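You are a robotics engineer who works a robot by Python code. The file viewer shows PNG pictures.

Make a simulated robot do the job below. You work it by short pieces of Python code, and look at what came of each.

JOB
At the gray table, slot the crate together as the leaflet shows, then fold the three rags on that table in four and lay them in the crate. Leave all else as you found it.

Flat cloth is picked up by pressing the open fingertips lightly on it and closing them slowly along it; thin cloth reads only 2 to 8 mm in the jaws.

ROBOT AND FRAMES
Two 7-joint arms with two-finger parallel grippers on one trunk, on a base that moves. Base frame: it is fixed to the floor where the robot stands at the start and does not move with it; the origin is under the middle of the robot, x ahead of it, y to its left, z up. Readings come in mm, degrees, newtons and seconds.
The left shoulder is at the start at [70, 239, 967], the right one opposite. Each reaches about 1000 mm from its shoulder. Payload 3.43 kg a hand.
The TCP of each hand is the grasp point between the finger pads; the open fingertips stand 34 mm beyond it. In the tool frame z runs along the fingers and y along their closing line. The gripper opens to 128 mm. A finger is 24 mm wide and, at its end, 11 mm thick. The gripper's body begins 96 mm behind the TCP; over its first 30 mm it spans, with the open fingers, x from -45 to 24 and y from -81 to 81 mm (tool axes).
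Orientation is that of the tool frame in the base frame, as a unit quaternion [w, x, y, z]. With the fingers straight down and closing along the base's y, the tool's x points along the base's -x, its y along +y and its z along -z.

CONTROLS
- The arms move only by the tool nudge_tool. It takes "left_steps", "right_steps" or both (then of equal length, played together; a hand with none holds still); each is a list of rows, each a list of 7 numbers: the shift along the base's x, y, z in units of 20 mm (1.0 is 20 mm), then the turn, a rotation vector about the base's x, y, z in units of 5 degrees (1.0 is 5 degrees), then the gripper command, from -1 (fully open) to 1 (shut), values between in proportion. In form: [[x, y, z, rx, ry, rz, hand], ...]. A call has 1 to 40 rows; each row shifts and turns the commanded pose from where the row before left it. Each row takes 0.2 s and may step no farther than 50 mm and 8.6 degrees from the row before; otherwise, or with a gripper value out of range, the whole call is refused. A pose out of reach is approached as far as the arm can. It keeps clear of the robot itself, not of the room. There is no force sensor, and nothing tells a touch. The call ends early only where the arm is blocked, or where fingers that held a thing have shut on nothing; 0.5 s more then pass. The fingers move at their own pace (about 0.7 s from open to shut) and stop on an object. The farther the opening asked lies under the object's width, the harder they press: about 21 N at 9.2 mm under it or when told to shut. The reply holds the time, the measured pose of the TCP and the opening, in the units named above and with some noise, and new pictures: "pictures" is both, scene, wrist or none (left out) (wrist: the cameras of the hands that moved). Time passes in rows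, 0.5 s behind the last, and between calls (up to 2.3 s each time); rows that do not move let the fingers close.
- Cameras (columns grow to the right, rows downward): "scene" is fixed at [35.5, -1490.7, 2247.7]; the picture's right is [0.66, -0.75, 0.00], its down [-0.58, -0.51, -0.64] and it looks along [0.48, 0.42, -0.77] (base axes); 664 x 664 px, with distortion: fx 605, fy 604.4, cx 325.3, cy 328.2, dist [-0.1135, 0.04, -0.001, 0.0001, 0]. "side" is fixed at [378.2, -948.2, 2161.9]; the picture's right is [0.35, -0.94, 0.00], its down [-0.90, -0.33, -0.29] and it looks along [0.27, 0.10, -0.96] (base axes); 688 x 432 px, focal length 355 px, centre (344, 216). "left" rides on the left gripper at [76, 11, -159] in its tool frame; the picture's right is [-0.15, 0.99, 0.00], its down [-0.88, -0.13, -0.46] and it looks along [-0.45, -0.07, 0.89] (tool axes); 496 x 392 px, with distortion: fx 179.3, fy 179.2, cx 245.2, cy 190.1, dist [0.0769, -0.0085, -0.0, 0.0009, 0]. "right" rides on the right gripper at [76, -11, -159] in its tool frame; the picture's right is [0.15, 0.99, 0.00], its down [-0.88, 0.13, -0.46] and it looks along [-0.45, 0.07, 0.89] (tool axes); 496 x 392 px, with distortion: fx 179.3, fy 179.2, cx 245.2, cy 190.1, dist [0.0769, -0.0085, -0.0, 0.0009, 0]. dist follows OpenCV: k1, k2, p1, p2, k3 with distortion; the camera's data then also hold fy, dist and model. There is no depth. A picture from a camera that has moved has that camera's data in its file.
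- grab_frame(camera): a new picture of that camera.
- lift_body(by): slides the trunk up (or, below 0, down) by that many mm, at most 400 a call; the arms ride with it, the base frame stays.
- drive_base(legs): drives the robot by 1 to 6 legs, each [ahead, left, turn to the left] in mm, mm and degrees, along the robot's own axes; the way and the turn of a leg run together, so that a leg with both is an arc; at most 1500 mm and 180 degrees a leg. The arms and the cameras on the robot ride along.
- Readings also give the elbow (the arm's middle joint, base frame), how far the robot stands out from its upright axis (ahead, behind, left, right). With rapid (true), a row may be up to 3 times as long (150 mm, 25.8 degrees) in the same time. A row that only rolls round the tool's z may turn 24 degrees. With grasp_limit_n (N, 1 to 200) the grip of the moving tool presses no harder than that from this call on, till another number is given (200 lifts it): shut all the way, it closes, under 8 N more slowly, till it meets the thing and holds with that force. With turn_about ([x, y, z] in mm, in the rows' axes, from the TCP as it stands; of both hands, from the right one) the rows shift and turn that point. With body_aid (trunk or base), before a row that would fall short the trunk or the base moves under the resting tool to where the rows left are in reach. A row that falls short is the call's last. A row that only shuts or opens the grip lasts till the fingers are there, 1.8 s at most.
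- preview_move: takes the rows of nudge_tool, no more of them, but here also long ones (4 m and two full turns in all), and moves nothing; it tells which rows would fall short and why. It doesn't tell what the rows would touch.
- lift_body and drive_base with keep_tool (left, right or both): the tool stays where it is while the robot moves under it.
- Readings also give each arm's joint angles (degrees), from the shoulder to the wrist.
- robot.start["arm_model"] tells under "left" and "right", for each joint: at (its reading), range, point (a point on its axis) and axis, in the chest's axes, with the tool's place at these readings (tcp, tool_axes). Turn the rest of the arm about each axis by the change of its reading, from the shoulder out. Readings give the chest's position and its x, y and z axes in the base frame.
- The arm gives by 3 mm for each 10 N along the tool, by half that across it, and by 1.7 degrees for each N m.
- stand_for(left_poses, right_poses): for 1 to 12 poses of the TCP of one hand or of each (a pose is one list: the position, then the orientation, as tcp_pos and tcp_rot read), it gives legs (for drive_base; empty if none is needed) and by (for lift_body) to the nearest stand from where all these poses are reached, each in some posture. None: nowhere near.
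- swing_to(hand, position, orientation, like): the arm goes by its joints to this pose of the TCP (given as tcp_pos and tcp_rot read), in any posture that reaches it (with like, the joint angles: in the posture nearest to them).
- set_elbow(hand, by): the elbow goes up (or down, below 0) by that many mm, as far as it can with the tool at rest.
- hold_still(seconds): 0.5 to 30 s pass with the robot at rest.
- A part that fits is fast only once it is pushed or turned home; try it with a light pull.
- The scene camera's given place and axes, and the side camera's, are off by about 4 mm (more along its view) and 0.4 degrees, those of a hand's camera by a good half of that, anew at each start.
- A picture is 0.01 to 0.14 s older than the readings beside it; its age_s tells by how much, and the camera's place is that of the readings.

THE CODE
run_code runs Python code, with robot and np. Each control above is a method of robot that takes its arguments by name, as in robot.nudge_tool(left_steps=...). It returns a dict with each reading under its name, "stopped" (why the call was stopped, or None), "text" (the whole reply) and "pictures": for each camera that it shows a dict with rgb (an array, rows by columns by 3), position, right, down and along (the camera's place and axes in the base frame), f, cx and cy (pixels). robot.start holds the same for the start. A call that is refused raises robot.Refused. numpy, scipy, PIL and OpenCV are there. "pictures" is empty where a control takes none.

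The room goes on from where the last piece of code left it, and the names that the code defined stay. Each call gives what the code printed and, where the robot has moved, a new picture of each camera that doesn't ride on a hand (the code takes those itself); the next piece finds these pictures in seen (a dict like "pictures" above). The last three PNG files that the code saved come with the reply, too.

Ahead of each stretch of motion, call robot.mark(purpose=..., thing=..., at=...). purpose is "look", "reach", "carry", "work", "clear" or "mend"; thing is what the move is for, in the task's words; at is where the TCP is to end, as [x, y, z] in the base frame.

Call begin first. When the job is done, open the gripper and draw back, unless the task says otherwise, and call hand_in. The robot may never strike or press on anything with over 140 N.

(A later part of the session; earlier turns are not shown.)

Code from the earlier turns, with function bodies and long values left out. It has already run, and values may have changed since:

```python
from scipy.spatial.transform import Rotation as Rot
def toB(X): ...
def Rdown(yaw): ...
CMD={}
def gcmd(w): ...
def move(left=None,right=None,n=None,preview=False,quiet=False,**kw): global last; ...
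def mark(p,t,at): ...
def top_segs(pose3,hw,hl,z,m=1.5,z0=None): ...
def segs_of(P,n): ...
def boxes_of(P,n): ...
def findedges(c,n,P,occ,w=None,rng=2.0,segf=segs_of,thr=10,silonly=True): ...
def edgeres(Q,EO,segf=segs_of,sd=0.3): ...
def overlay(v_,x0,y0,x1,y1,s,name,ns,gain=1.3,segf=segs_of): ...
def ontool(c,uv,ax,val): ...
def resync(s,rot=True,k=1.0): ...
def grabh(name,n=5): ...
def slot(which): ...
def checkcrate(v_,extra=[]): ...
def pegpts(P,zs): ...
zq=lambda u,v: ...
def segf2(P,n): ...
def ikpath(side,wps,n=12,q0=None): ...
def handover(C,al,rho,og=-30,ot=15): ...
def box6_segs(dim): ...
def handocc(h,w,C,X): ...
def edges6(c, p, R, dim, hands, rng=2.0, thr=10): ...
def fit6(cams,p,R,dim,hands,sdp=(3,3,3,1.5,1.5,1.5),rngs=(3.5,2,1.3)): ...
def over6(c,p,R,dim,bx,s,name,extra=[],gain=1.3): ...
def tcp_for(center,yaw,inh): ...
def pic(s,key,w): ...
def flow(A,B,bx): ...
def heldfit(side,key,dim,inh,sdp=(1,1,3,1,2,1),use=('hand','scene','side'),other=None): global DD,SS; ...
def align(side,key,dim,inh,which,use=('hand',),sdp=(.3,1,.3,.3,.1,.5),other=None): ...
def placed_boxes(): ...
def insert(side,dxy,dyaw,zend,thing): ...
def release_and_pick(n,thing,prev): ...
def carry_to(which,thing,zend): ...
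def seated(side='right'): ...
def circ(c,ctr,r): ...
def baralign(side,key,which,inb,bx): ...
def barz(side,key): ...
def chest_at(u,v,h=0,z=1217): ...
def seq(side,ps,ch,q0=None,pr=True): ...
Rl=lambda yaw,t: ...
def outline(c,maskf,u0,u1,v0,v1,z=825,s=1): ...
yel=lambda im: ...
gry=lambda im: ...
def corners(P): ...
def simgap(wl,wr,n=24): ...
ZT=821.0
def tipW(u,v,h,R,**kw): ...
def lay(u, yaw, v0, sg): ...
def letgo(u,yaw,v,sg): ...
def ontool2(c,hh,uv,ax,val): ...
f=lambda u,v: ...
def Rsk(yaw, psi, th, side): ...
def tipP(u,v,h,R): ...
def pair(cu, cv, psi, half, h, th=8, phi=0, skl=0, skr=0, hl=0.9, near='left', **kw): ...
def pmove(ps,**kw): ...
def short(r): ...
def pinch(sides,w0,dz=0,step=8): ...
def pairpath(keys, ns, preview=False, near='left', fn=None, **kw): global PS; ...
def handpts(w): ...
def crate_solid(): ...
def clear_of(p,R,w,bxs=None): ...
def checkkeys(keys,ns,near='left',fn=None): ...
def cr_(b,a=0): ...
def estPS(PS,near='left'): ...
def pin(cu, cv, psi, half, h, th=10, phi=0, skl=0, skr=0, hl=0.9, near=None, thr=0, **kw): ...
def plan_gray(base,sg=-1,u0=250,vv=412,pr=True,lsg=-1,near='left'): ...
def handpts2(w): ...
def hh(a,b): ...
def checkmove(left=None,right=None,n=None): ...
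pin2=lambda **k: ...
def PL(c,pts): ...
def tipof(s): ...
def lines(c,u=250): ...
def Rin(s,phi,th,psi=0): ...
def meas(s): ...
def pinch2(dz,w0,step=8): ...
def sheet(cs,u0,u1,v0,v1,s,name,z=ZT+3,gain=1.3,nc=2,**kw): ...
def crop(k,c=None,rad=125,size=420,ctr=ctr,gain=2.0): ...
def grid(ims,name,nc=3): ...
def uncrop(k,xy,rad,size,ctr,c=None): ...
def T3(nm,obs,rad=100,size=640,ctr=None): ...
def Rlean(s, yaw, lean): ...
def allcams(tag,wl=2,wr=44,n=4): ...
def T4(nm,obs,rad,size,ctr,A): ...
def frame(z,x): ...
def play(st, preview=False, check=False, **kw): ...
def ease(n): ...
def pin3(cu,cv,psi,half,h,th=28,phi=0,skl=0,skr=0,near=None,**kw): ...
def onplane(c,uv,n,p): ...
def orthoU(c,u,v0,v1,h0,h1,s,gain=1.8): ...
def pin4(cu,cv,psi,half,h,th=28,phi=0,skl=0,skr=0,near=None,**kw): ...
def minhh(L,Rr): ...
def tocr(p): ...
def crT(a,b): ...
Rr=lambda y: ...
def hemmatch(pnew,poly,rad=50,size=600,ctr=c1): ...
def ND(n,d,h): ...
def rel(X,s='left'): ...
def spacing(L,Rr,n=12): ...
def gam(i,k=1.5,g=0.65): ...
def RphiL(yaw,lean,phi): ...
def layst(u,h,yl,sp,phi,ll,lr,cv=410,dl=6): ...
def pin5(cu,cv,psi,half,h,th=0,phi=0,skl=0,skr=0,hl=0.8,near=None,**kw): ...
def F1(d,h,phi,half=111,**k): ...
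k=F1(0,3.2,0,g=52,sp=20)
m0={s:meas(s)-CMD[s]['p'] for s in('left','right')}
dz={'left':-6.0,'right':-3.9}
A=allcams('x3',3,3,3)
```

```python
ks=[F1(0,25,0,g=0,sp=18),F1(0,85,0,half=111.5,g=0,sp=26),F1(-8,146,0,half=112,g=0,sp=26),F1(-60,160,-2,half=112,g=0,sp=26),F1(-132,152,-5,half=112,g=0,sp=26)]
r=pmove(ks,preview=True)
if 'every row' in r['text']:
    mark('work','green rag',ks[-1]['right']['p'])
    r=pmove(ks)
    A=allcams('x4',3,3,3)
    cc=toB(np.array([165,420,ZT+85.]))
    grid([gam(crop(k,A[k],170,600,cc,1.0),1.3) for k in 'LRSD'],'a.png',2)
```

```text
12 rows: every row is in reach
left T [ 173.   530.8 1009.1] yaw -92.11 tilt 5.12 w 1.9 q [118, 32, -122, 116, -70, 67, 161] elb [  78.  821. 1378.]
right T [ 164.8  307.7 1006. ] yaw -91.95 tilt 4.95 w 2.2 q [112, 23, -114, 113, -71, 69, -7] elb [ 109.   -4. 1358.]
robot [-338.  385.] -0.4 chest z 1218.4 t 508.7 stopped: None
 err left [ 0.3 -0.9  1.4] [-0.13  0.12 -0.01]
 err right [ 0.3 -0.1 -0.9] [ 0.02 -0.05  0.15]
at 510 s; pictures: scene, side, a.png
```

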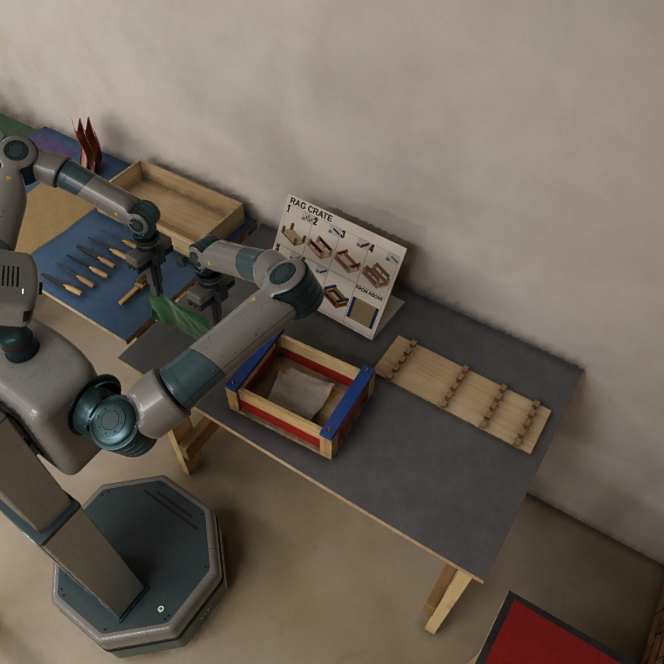

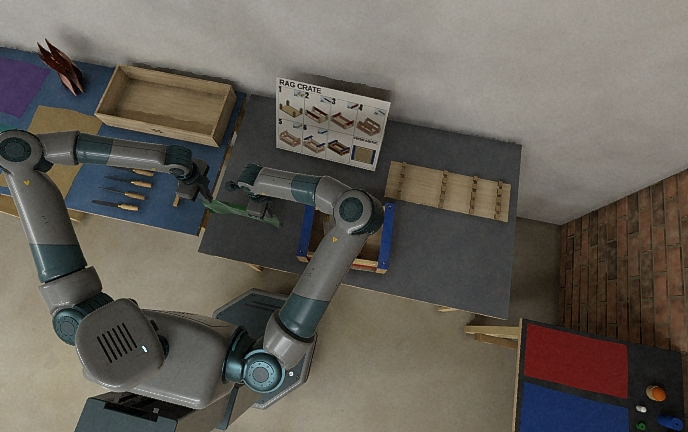

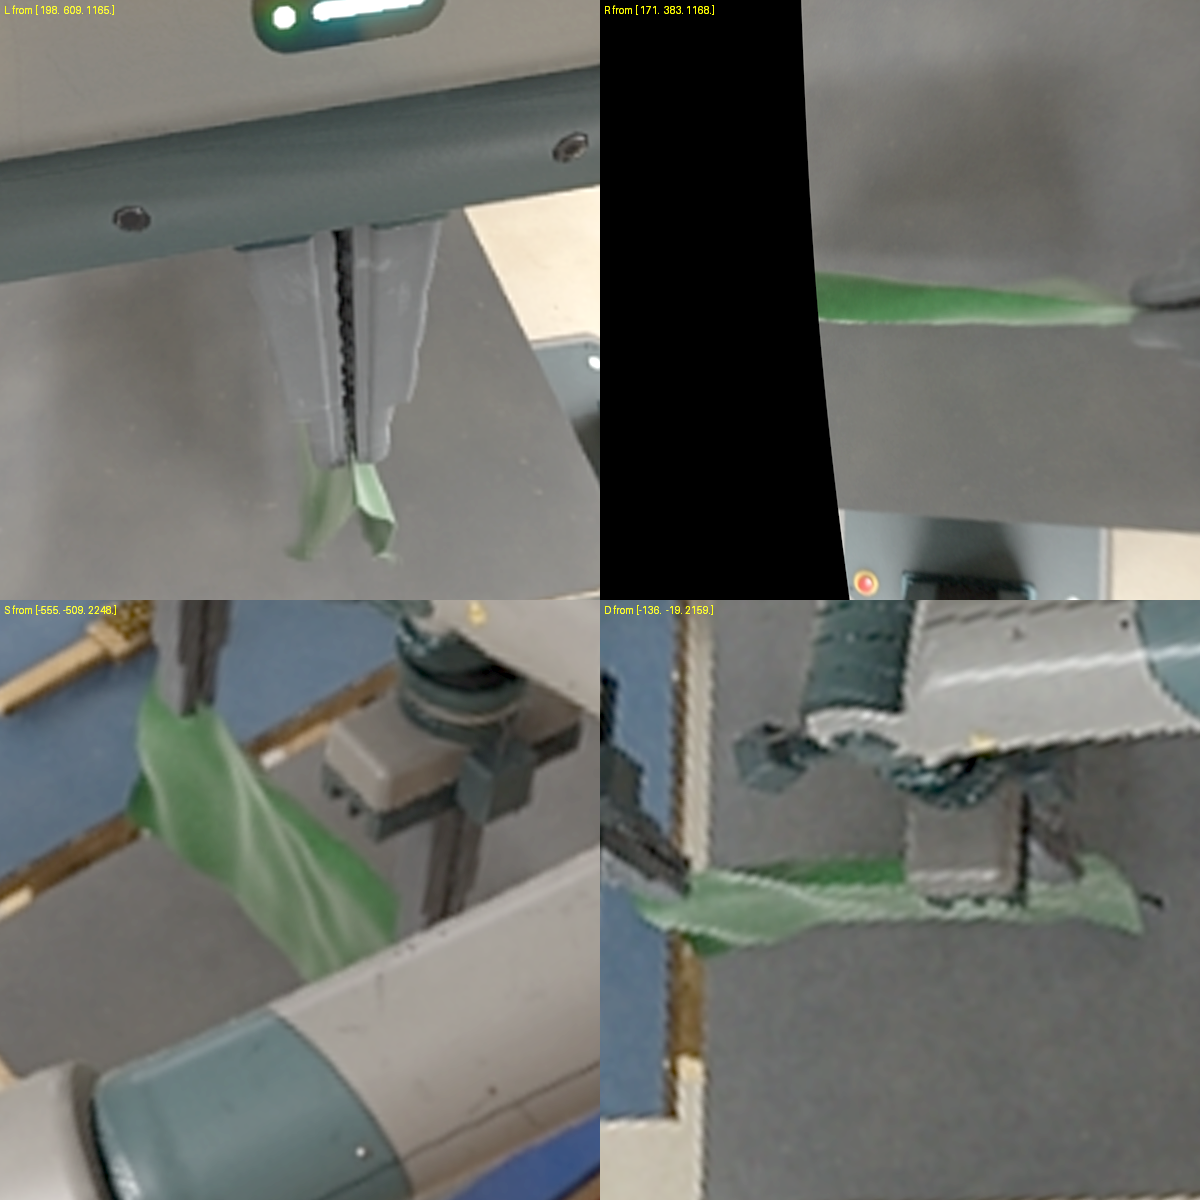

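```python
ks=[F1(-132,134,-7,half=112,g=0,sp=16,blend=8),F1(-118,118,-9,half=112,g=0,sp=18,blend=10),F1(-98,104,-12,half=112,g=0,sp=22),F1(-46,58,-20,half=112,g=0,sp=24),F1(14,11,-28,half=112,g=0,sp=22)]
checkmove([k['left'] for k in ks],[k['right'] for k in ks])
r=pmove(ks,preview=True)
if 'every row' in r['text']:
    mark('work','green rag',ks[-1]['right']['p'])
    r=pmove(ks)
    A=allcams('x5',3,3,3)
    sheet([A[k] for k in 'SDRL'],100,440,240,580,1.7,'a.png',gain=1.5,z=ZT+5)
```

```text
12 rows (hands, crate, table): [(72, 103, 143), (72, 100, 128), (72, 98, 116), (72, 96, 103), (72, 93, 90), (72, 90, 75), (72, 88, 61), (72, 84, 48), (72, 80, 35), (72, 78, 23), (72, 83, 10), (72, 85, 5)]
12 rows: every row is in reach
left T [331.8 524.4 864.1] yaw -92.38 tilt 28.03 w 1.9 q [90, 11, -121, 49, -54, 91, 119] elb [ 159.  670. 1198.]
right T [324.1 302.  861.1] yaw -92.23 tilt 27.67 w 2.2 q [86, 6, -114, 46, -58, 92, -53] elb [ 156.  125. 1179.]
robot [-338.  385.] -0.4 chest z 1218.2 t 513.1 stopped: None
 err left [ 0.2 -1.4  1.3] [-0.22  0.03 -0.28]
 err right [ 0.7 -0.  -0.9] [ 0.12 -0.33 -0.13]
at 513 s; pictures: scene, side, a.png
```

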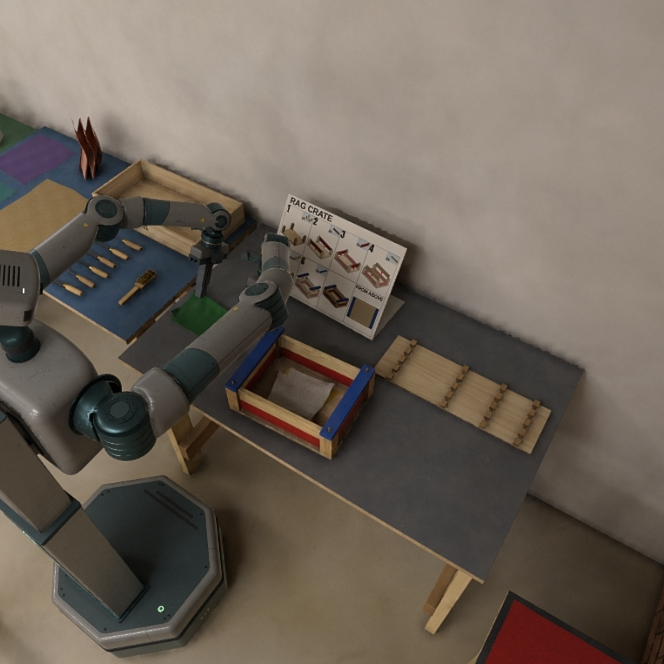

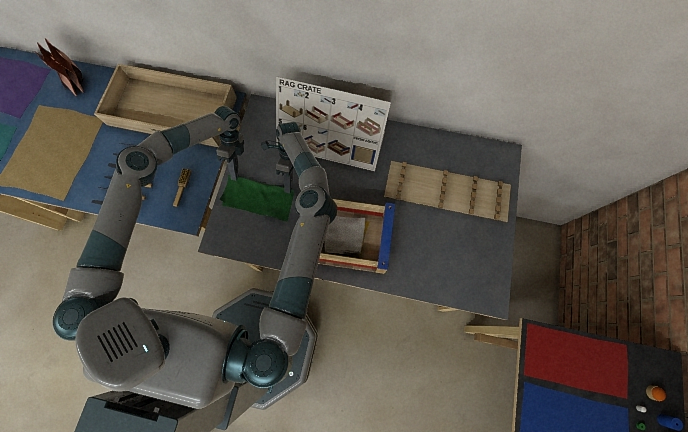

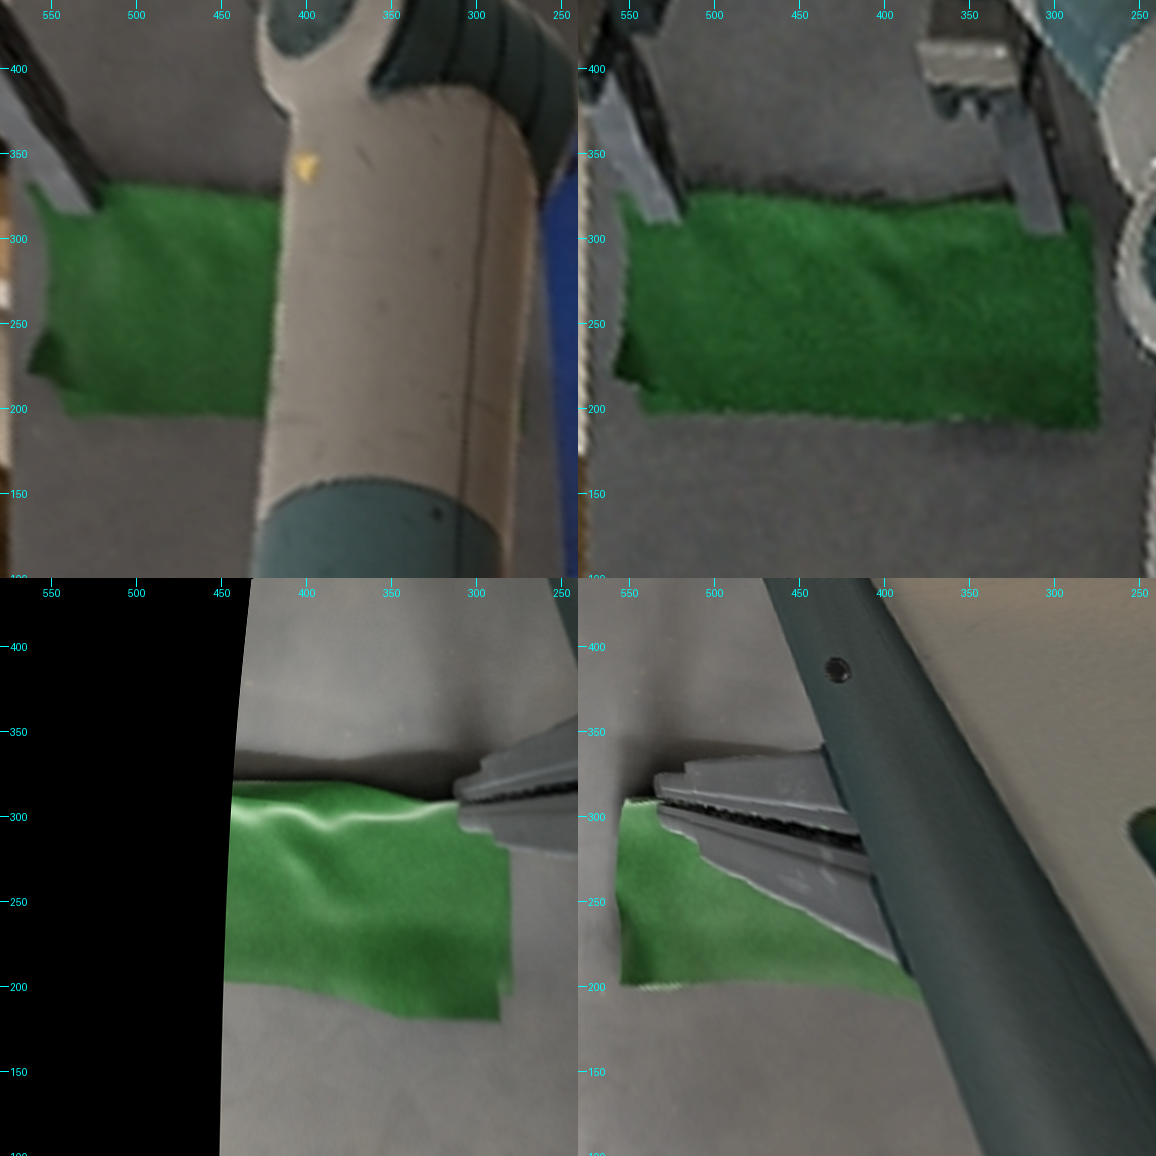

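```python
rel1=[F1(16,17,-28,half=112,g=20,sp=4,blend=2),F1(44,31,-22,half=112,g=22,sp=14,blend=10),F1(48,62,-14,half=112,g=30,sp=24,blend=15)]
end=pair(260,414,-2,31.5,62,th=12,near='right',g=52)
L_=[k['left'] for k in rel1]+[tipW(318,490,85,Rdown(222)@Rot.from_euler('y',-8,degrees=True).as_matrix(),g=44),end['left']]
R_=[k['right'] for k in rel1]+[tipW(262,335,85,Rdown(318)@Rot.from_euler('y',-6,degrees=True).as_matrix(),g=44),end['right']]
print(minhh(L_,R_)); checkmove(L_,R_); r=move(L_,R_,preview=True)
```

```text
11.554614732334906
19 rows (hands, crate, table): [(72, 86, 6), (72, 88, 7), (72, 89, 14), (72, 91, 22), (72, 92, 42), (61, 91, 57), (49, 89, 61), (42, 90, 65), (43, 91, 69), (51, 94, 73), (62, 96, 76), (55, 100, 78), (46, 106, 78), (35, 115, 76), (14, 126, 73), (13, 139, 69), (19, 152, 65), (24, 166, 61), (28, 166, 60)]
19 rows: every row is in reach
at 513 s; pictures: scene, side
```

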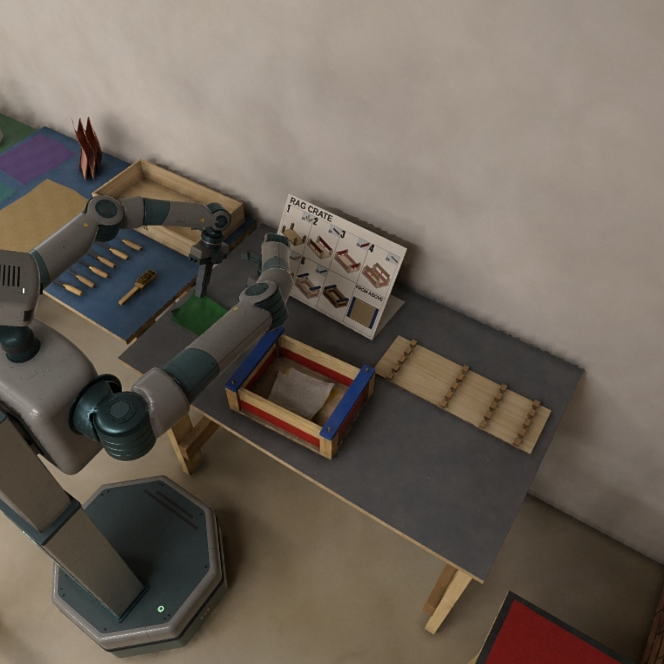

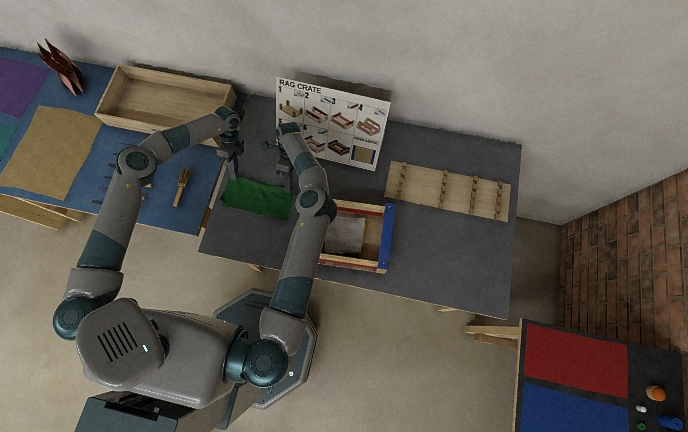

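```python
mark('clear','green rag',rel1[-1]['right']['p'])
r=pmove(rel1)
A=allcams('x6',30,30,4)
sheet([A[k] for k in 'SDRL'],100,440,240,580,1.7,'a.png',gain=1.5,z=ZT+5)
```

```text
left T [358.7 523.5 917.6] yaw -92.30 tilt 14.40 w 29.8 q [98, 16, -121, 63, -60, 80, 126] elb [ 152.  709. 1261.]
right T [350.6 301.1 914.9] yaw -92.17 tilt 13.82 w 30.1 q [95, 11, -115, 61, -63, 81, -44] elb [ 154.   88. 1245.]
robot [-338.  385.] -0.4 chest z 1218.2 t 515.1 stopped: None
 err left [ 0.9 -1.4  0.8] [-0.14  0.4  -0.2 ]
 err right [ 1.   0.1 -1.1] [ 0.07 -0.18 -0.07]
at 515 s; pictures: scene, side, a.png
```

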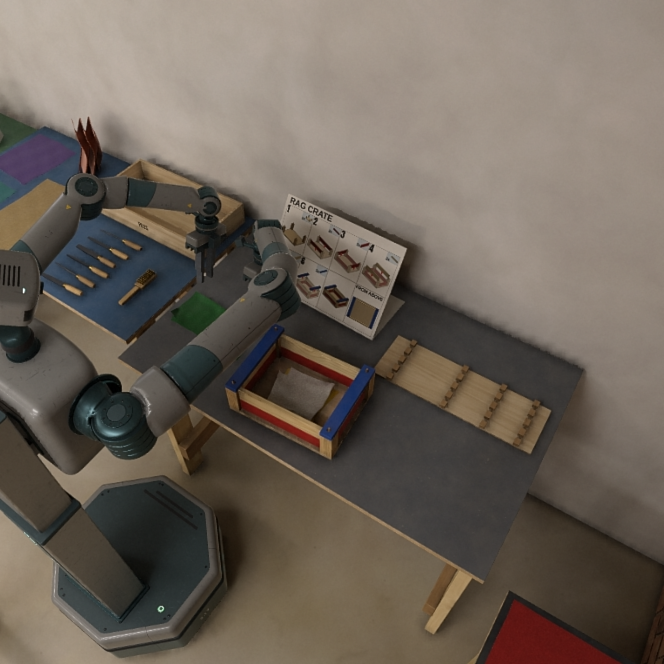

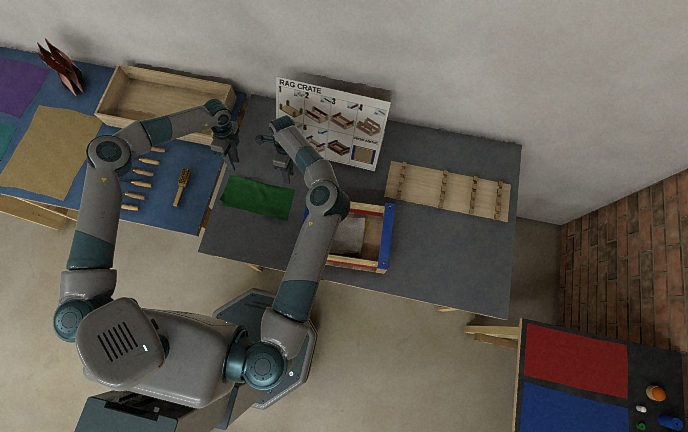

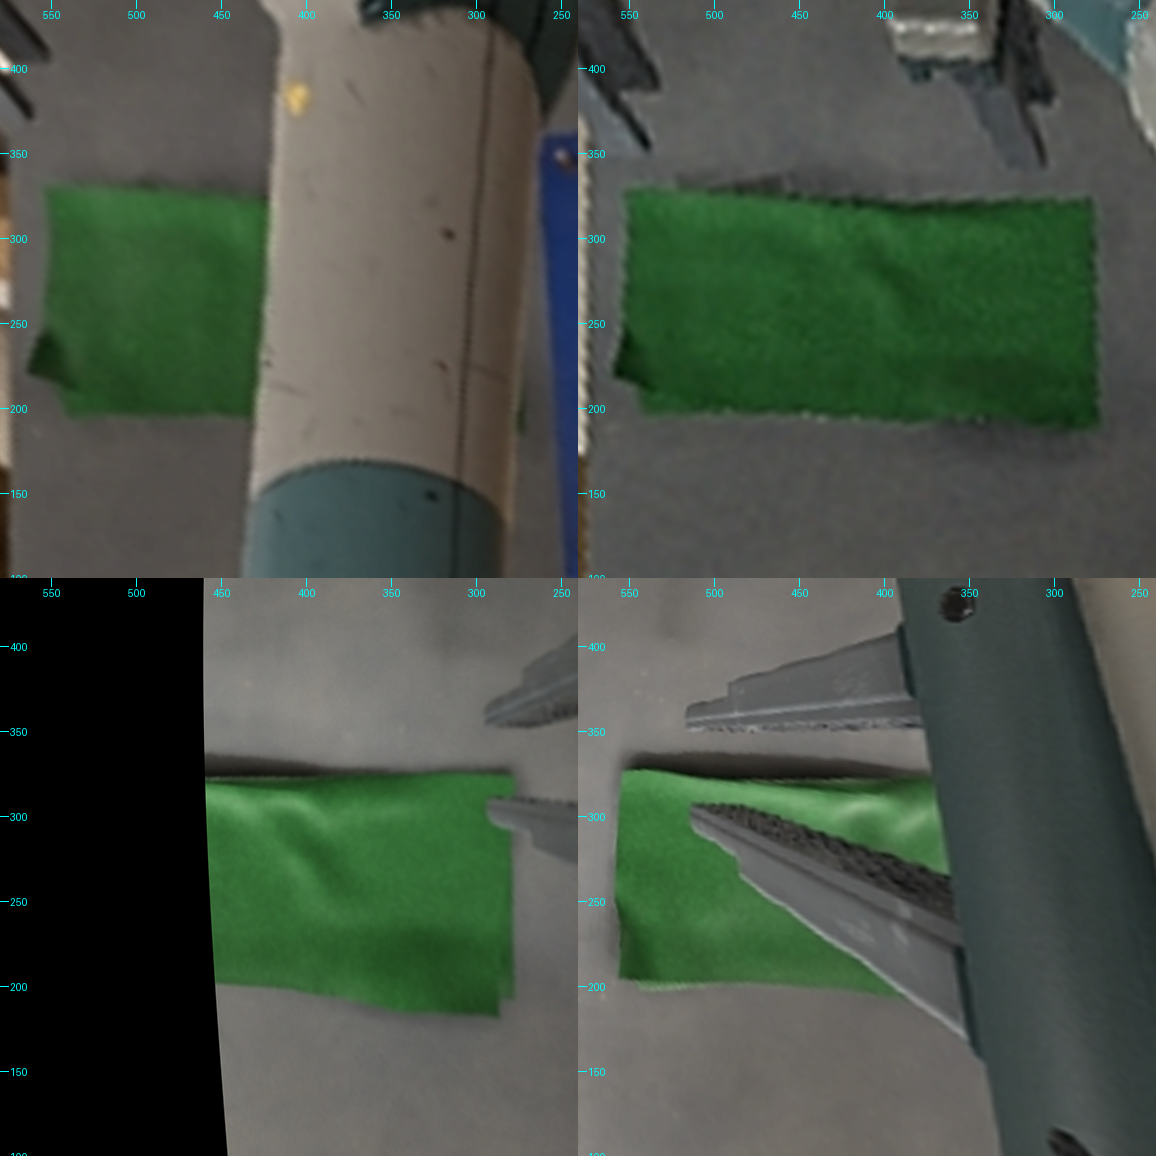

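```python
def Ry_(yaw,th): return Rdown(yaw)@Rot.from_euler('y',-th,degrees=True).as_matrix()
end=pair(259,415,-1.5,39,34,th=11,near='right',g=52)
L_=[tipW(338,500,72,Ry_(232,6),g=44),tipW(318,445,62,Ry_(195,11),g=52),end['left']]
R_=[tipW(270,318,72,Ry_(305,3),g=44),tipW(218,380,62,Ry_(342,10),g=52),end['right']]
print(minhh(L_,R_)); checkmove(L_,R_); r=move(L_,R_,preview=True)
```

```text
38.400875563062556
14 rows (hands, crate, table): [(64, 89, 57), (54, 86, 60), (53, 85, 62), (59, 86, 65), (71, 87, 67), (78, 90, 68), (69, 97, 67), (63, 106, 66), (50, 116, 64), (46, 126, 61), (51, 136, 58), (50, 148, 49), (41, 157, 37), (38, 157, 32)]
14 rows: every row is in reach
at 515 s; pictures: scene, side
```

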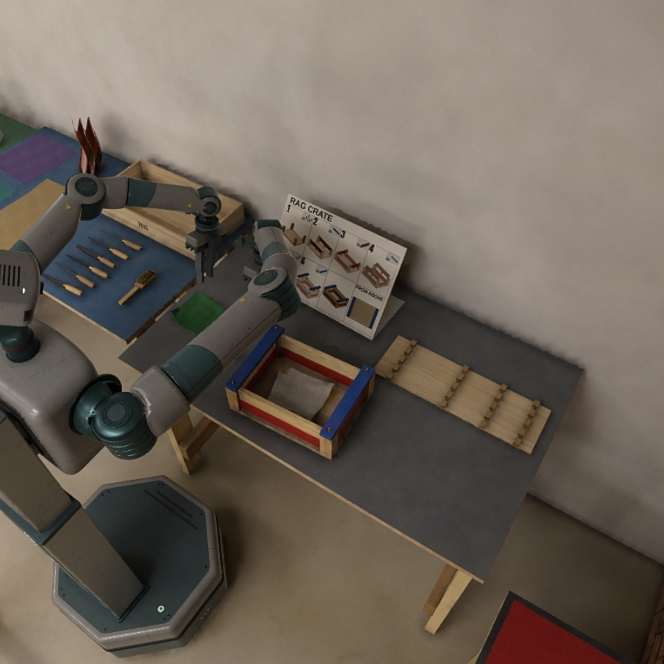

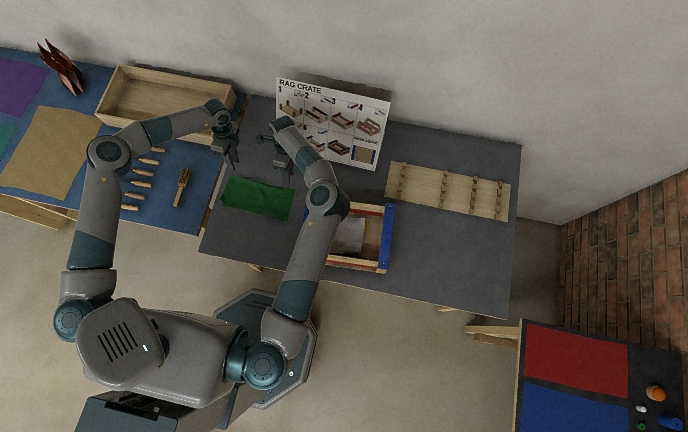

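```python
end=pair(259,415,-1.5,39,32,th=12,near='right',g=52)
L_[-1]=end['left']; R_[-1]=end['right']
mark('reach','green rag',end['right']['p'])
r=move(L_,R_)
A=allcams('x7',52,52,4)
sheet([A[k] for k in 'SDRL'],100,440,240,580,1.7,'a.png',gain=1.5,z=ZT+4)
```

```text
left T [305.9 412.6 887.9] yaw 178.27 tilt 12.18 w 52.1 q [93, 11, -112, 72, -70, 78, 55] elb [ 159.  669. 1227.]
right T [213.5 415.1 885.6] yaw -1.64 tilt 11.85 w 49.9 q [101, 6, -120, 106, -100, 62, -77] elb [ 152.  122. 1286.]
robot [-338.  385.] -0.4 chest z 1217.7 t 518.6 stopped: None
 err left [ 0.8 -1.2  0.7] [ 0.12  0.18 -0.26]
 err right [ 0.5 -1.1 -0.7] [ 0.13  0.15 -0.12]
at 519 s; pictures: scene, side, a.png
```

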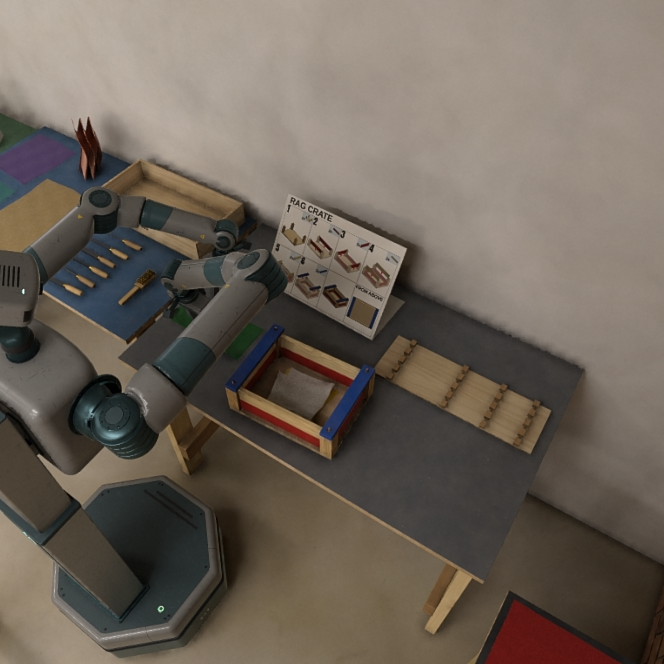

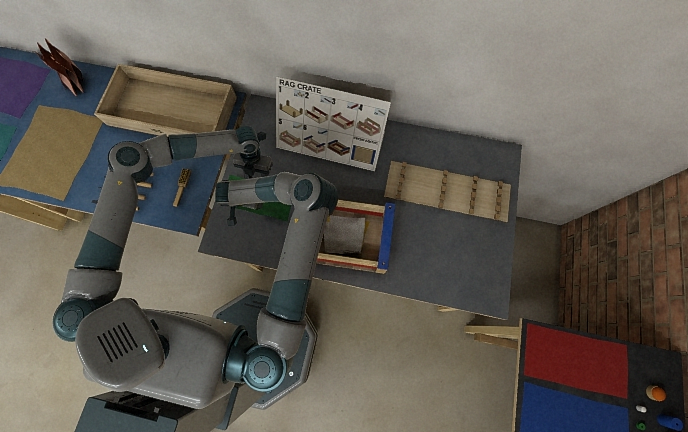

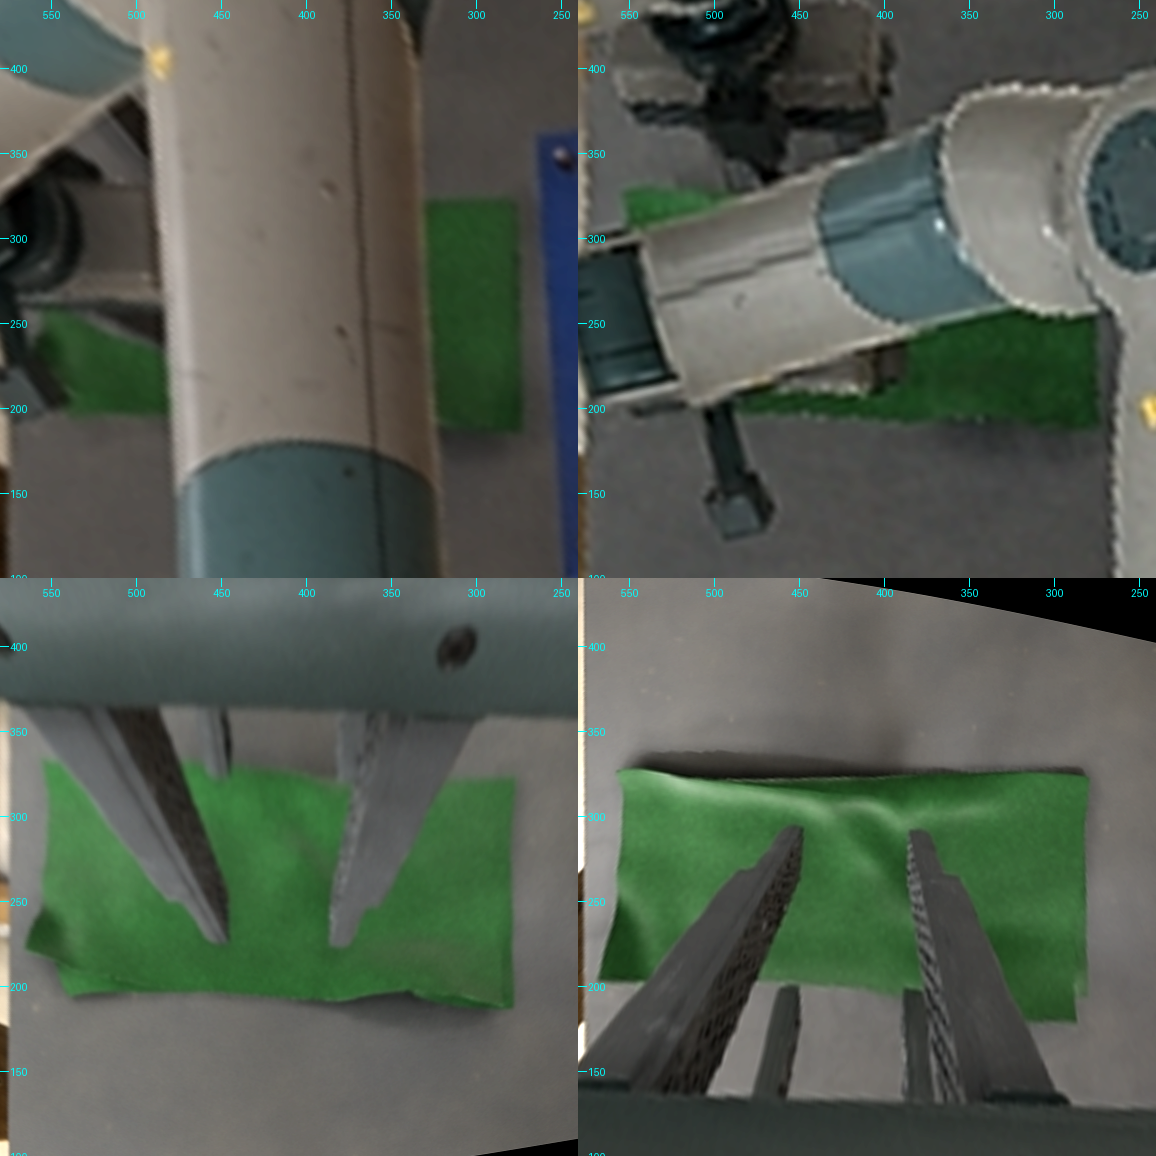

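```python
m0={s:meas(s)-CMD[s]['p'] for s in('left','right')}; print(m0)
k=pair(259.5,417,-0.5,39,2.0,th=12,near='right',g=52,sp=14)
for s,zc in(('left',857.4),('right',856.6)): k[s]['p'][2]=zc-0.6-m0[s][2]
r=pmove([k],n=4)
for s in m0: print(s,meas(s).round(2),'held up by',(meas(s)-CMD[s]['p']-m0[s]).round(2))
A=allcams('x8',52,52,3)
sheet([A[k] for k in 'RL'],150,370,260,580,1.9,'a.png',gain=1.5,z=ZT+3)
```

```text
{'left': array([-0.62186082,  0.23494786,  0.73487145]), 'right': array([ 0.17331606, -2.50866341, -0.82201034])}
left T [305.5 415.4 857.9] yaw 179.20 tilt 12.42 w 51.8 q [90, 11, -112, 71, -71, 76, 55] elb [ 160.  667. 1208.]
right T [213.5 417.1 857.3] yaw -0.73 tilt 11.74 w 50.2 q [98, 5, -121, 104, -102, 61, -77] elb [ 156.  127. 1264.]
robot [-338.  385.] -0.4 chest z 1217.9 t 520.0 stopped: None
 err left [-0.1 -1.2  1.8] [ 0.11  0.42 -0.33]
 err right [ 0.  -0.3  0.5] [ 0.15  0.26 -0.19]
left [304.03 416.8  858.01] held up by [-0.91 -0.03  1.21]
right [213.01 415.72 857.13] held up by [-0.6   0.82  1.13]
at 520 s; pictures: scene, side, a.png
```

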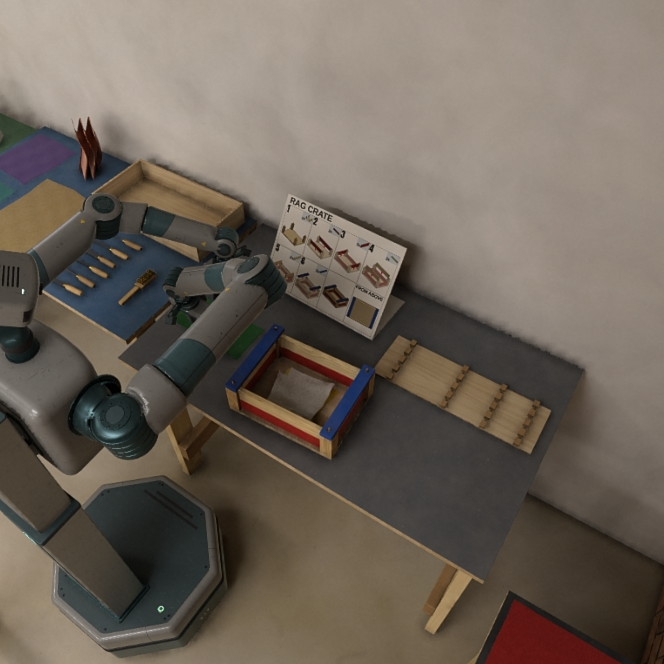

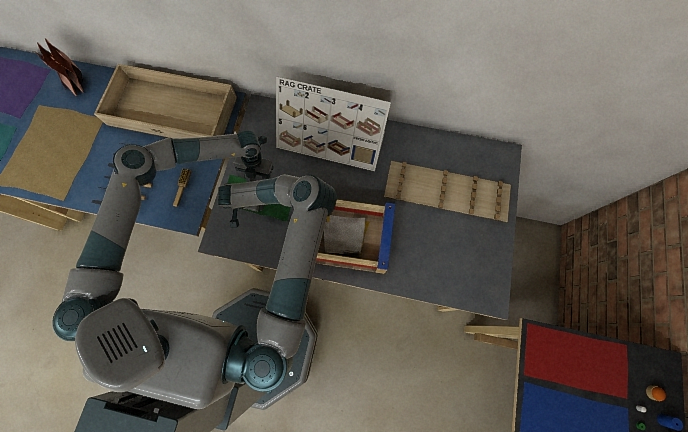

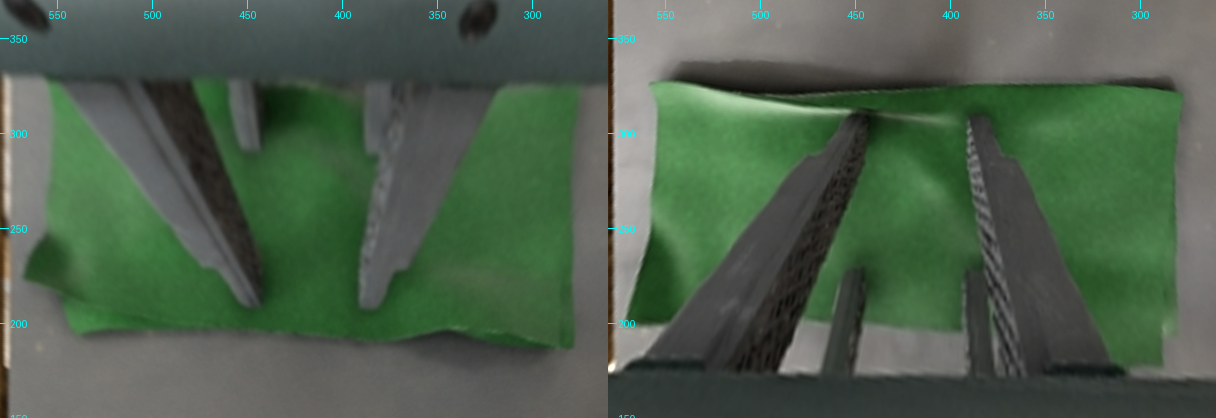

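```python
mark('work','green rag',CMD['right']['p'])
r=pinch2({'left':-0.25,'right':-0.3},52)
A=allcams('x9',5,5,3)
sheet([A[k] for k in 'RL'],150,370,260,580,1.9,'a.png',gain=1.5,z=ZT+3)
```

```text
left T [305.7 414.9 857.4] yaw 179.52 tilt 12.43 w 1.9 q [90, 11, -112, 71, -71, 76, 55] elb [ 160.  668. 1207.]
right T [214.1 416.8 857.2] yaw -0.37 tilt 11.86 w 11.2 q [98, 5, -121, 104, -102, 61, -77] elb [ 156.  126. 1264.]
robot [-338.  385.] -0.4 chest z 1217.8 t 522.2 stopped: None
 err left [-1.3 -0.4  1.7]
 err right [ 0.3 -2.   0.5]
at 522 s; pictures: scene, side, a.png
```

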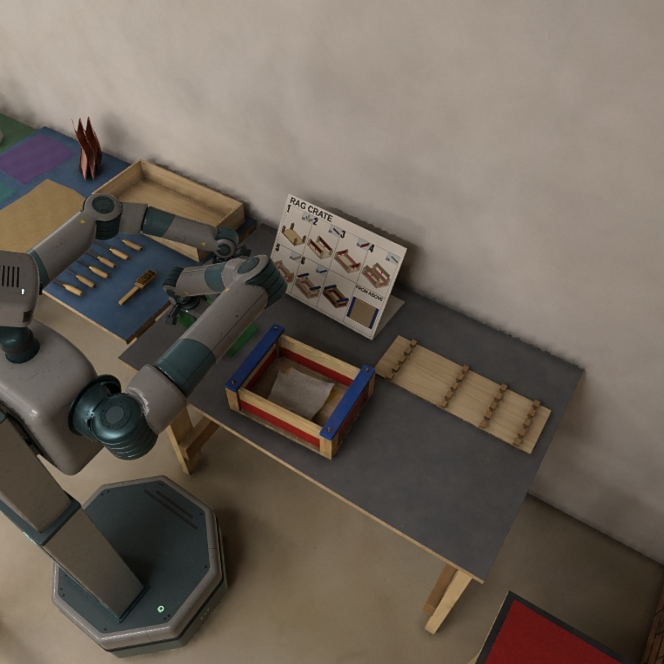

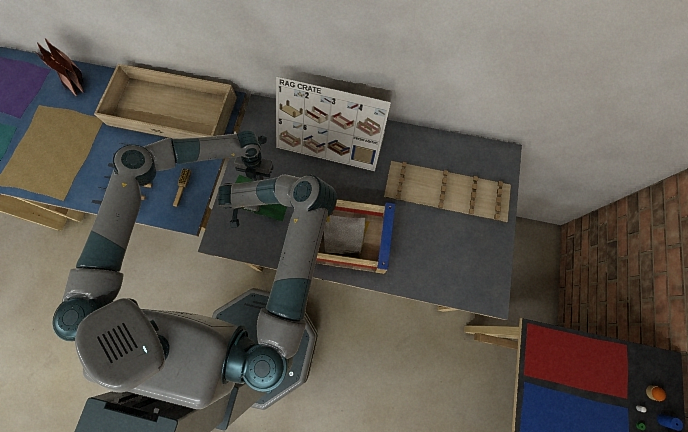

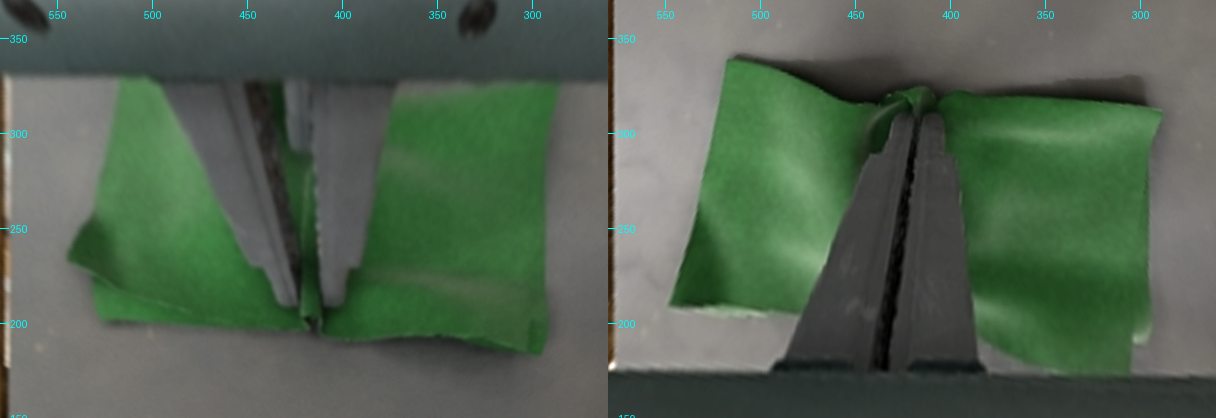

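```python
A=allcams('w0',2,8,4)
grid([gam(crop('L',A['L'],60,600,toB(np.array([305,425,ZT+10.])),1.0),1.3,0.8),gam(crop('R',A['R'],60,600,toB(np.array([215,420,ZT+10.])),1.0),1.3,0.8)],'a.png',2)
rr=robot.grab_frame(camera='right'); print({k:rr[k] for k in rr if 'open' in k or 'width' in k or 'grip' in k})
```

```text
{}
at 522 s; pictures: a.png
```

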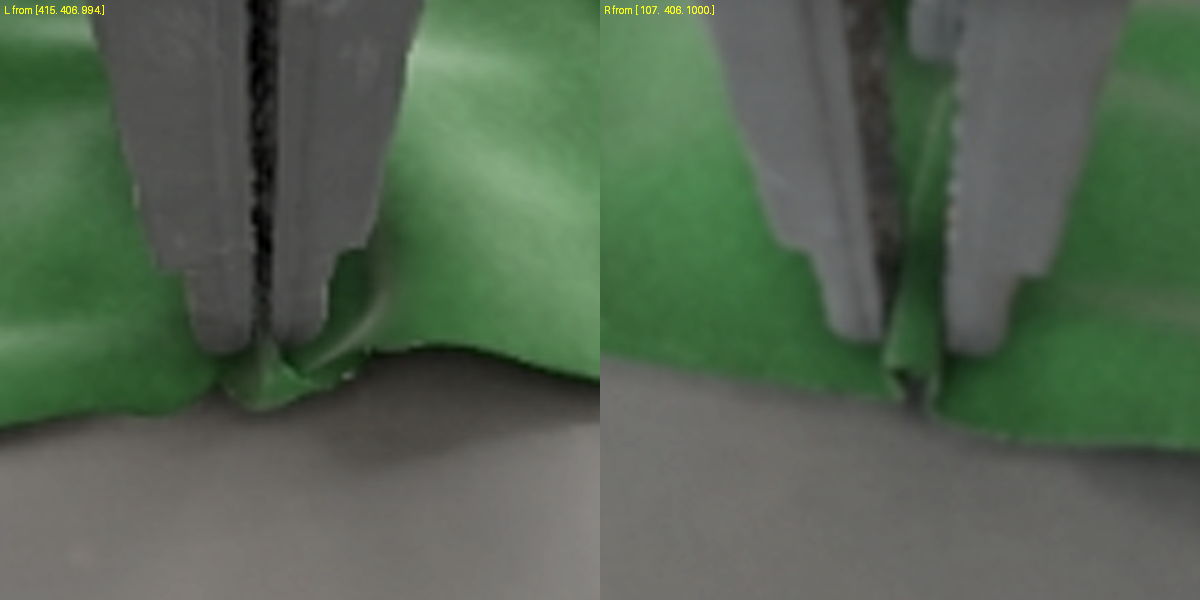

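```python
st=[]
base={s:(CMD[s]['p'].copy(),CMD[s]['R'].copy()) for s in('left','right')}
for dz in(1.3,2.0,4,10,22,40,62,85,105):
    st.append({s:(base[s][0]+[0,0,dz],base[s][1],0.) for s in base})
r=play(st)
A=allcams('w1',2,3,4)
cc=toB(np.array([260,417,ZT+55.]))
grid([gam(crop(k,A[k],130,600,cc,1.0),1.3,0.8) for k in 'LRSD'],'a.png',2)
```

```text
left T [306.1 415.3 961.6] yaw 179.52 tilt 12.55 w 1.9 q [99, 12, -110, 74, -66, 82, 56] elb [ 155.  680. 1273.]
right T [214.2 416.9 960.4] yaw -0.37 tilt 11.75 w 11.2 q [108, 8, -115, 107, -92, 65, -82] elb [ 140.  110. 1336.]
robot [-338.  385.] -0.4 chest z 1218.1 t 524.6 stopped: None
 err left [ 0.5 -1.3  0.8]
 err right [ 0.7 -0.5 -1.1]
at 525 s; pictures: scene, side, a.png
```

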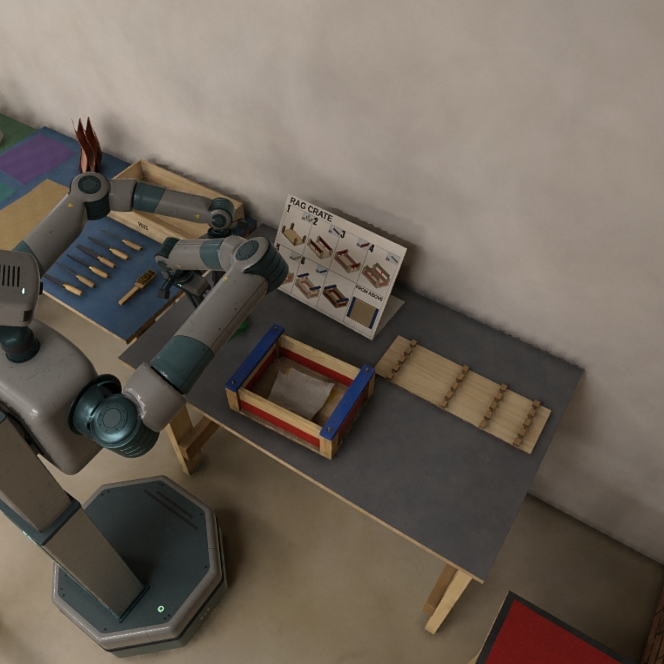

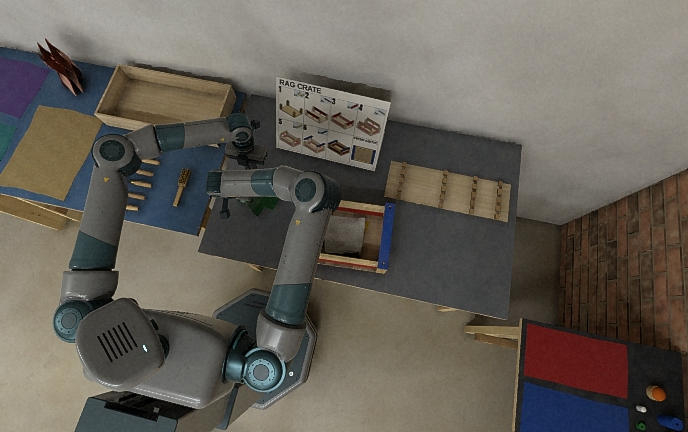

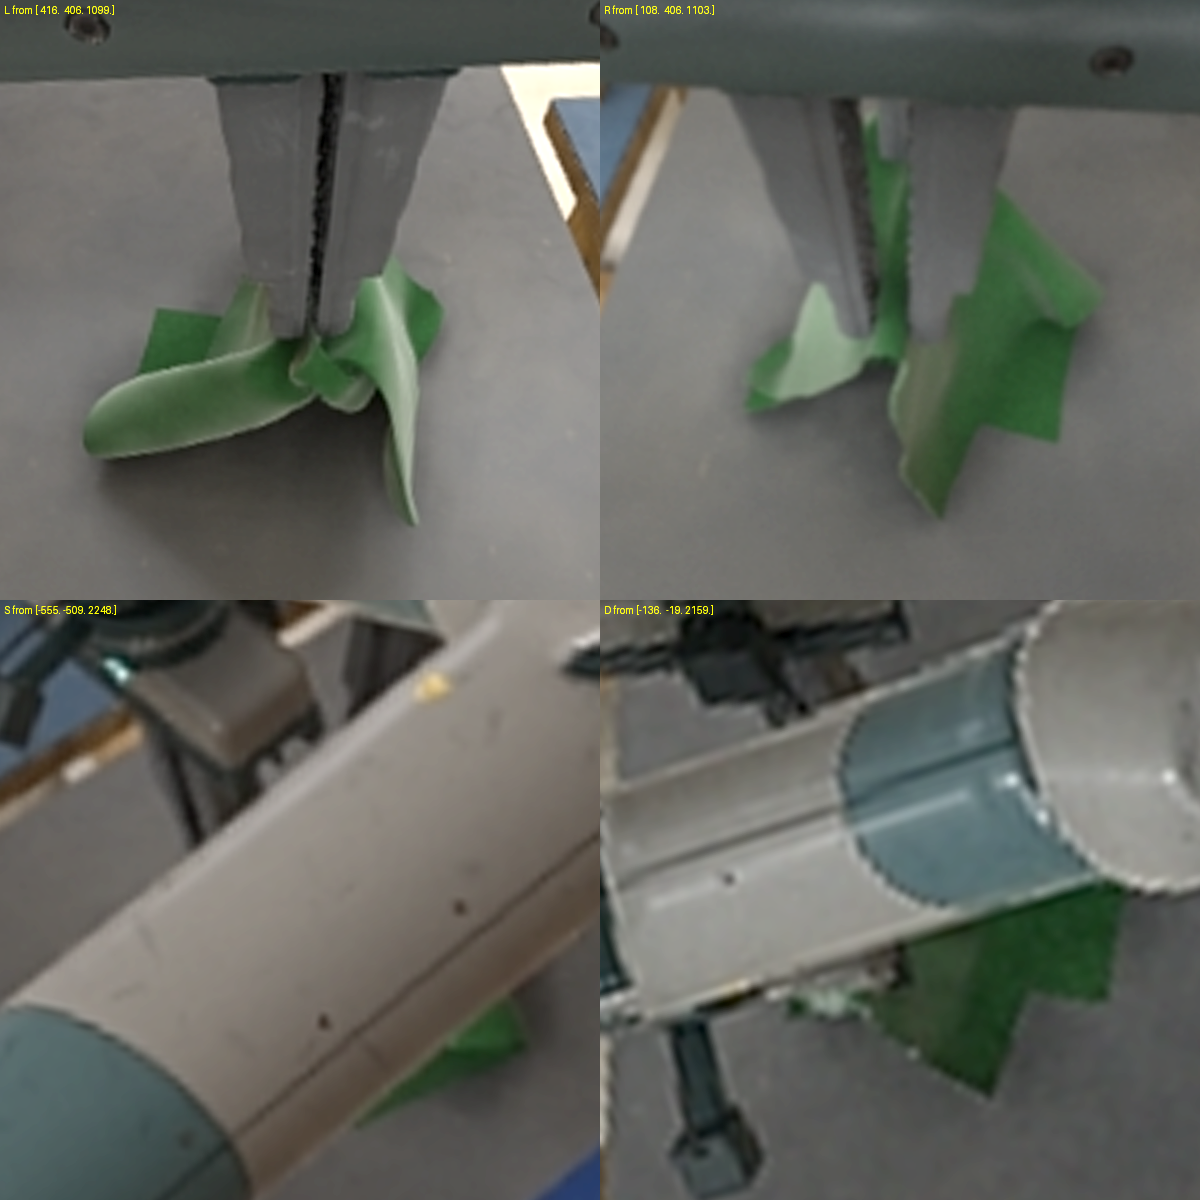

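```python
a=(130,600,cc,A)
for nm,o in(('TR',[('R',(340,517)),('D',(392,497))]),('BR',[('R',(457,440)),('D',(508,400)),('L',(157,310))]),('FR',[('R',(503,295)),('L',(88,440))]),('TL',[('R',(220,283)),('L',(390,258))]),('BL',[('R',(147,410)),('L',(443,305))])):
    T4(nm,o,*a)
grid([gam(crop(k,A[k],90,800,toB(np.array([u_,410,ZT+60.])),1.0),1.4,0.8) for k,u_ in(('L',300),('R',220))],'a.png',2)
```

```text
TR [184. 394.  -2.] [[0.0, -0.6], [0.0, -0.2]]
BR [223. 341.  -1.] [[0.5, -0.5], [-0.3, -0.2], [1.1, -0.4]]
FR [299. 317.  11.] [[1.5, -0.0], [1.8, -0.1]]
TL [254. 452.  73.] [[2.1, 0.6], [2.1, -0.5]]
BL [229. 493.  -3.] [[2.3, 0.7], [2.0, -0.6]]
at 525 s; pictures: a.png
```

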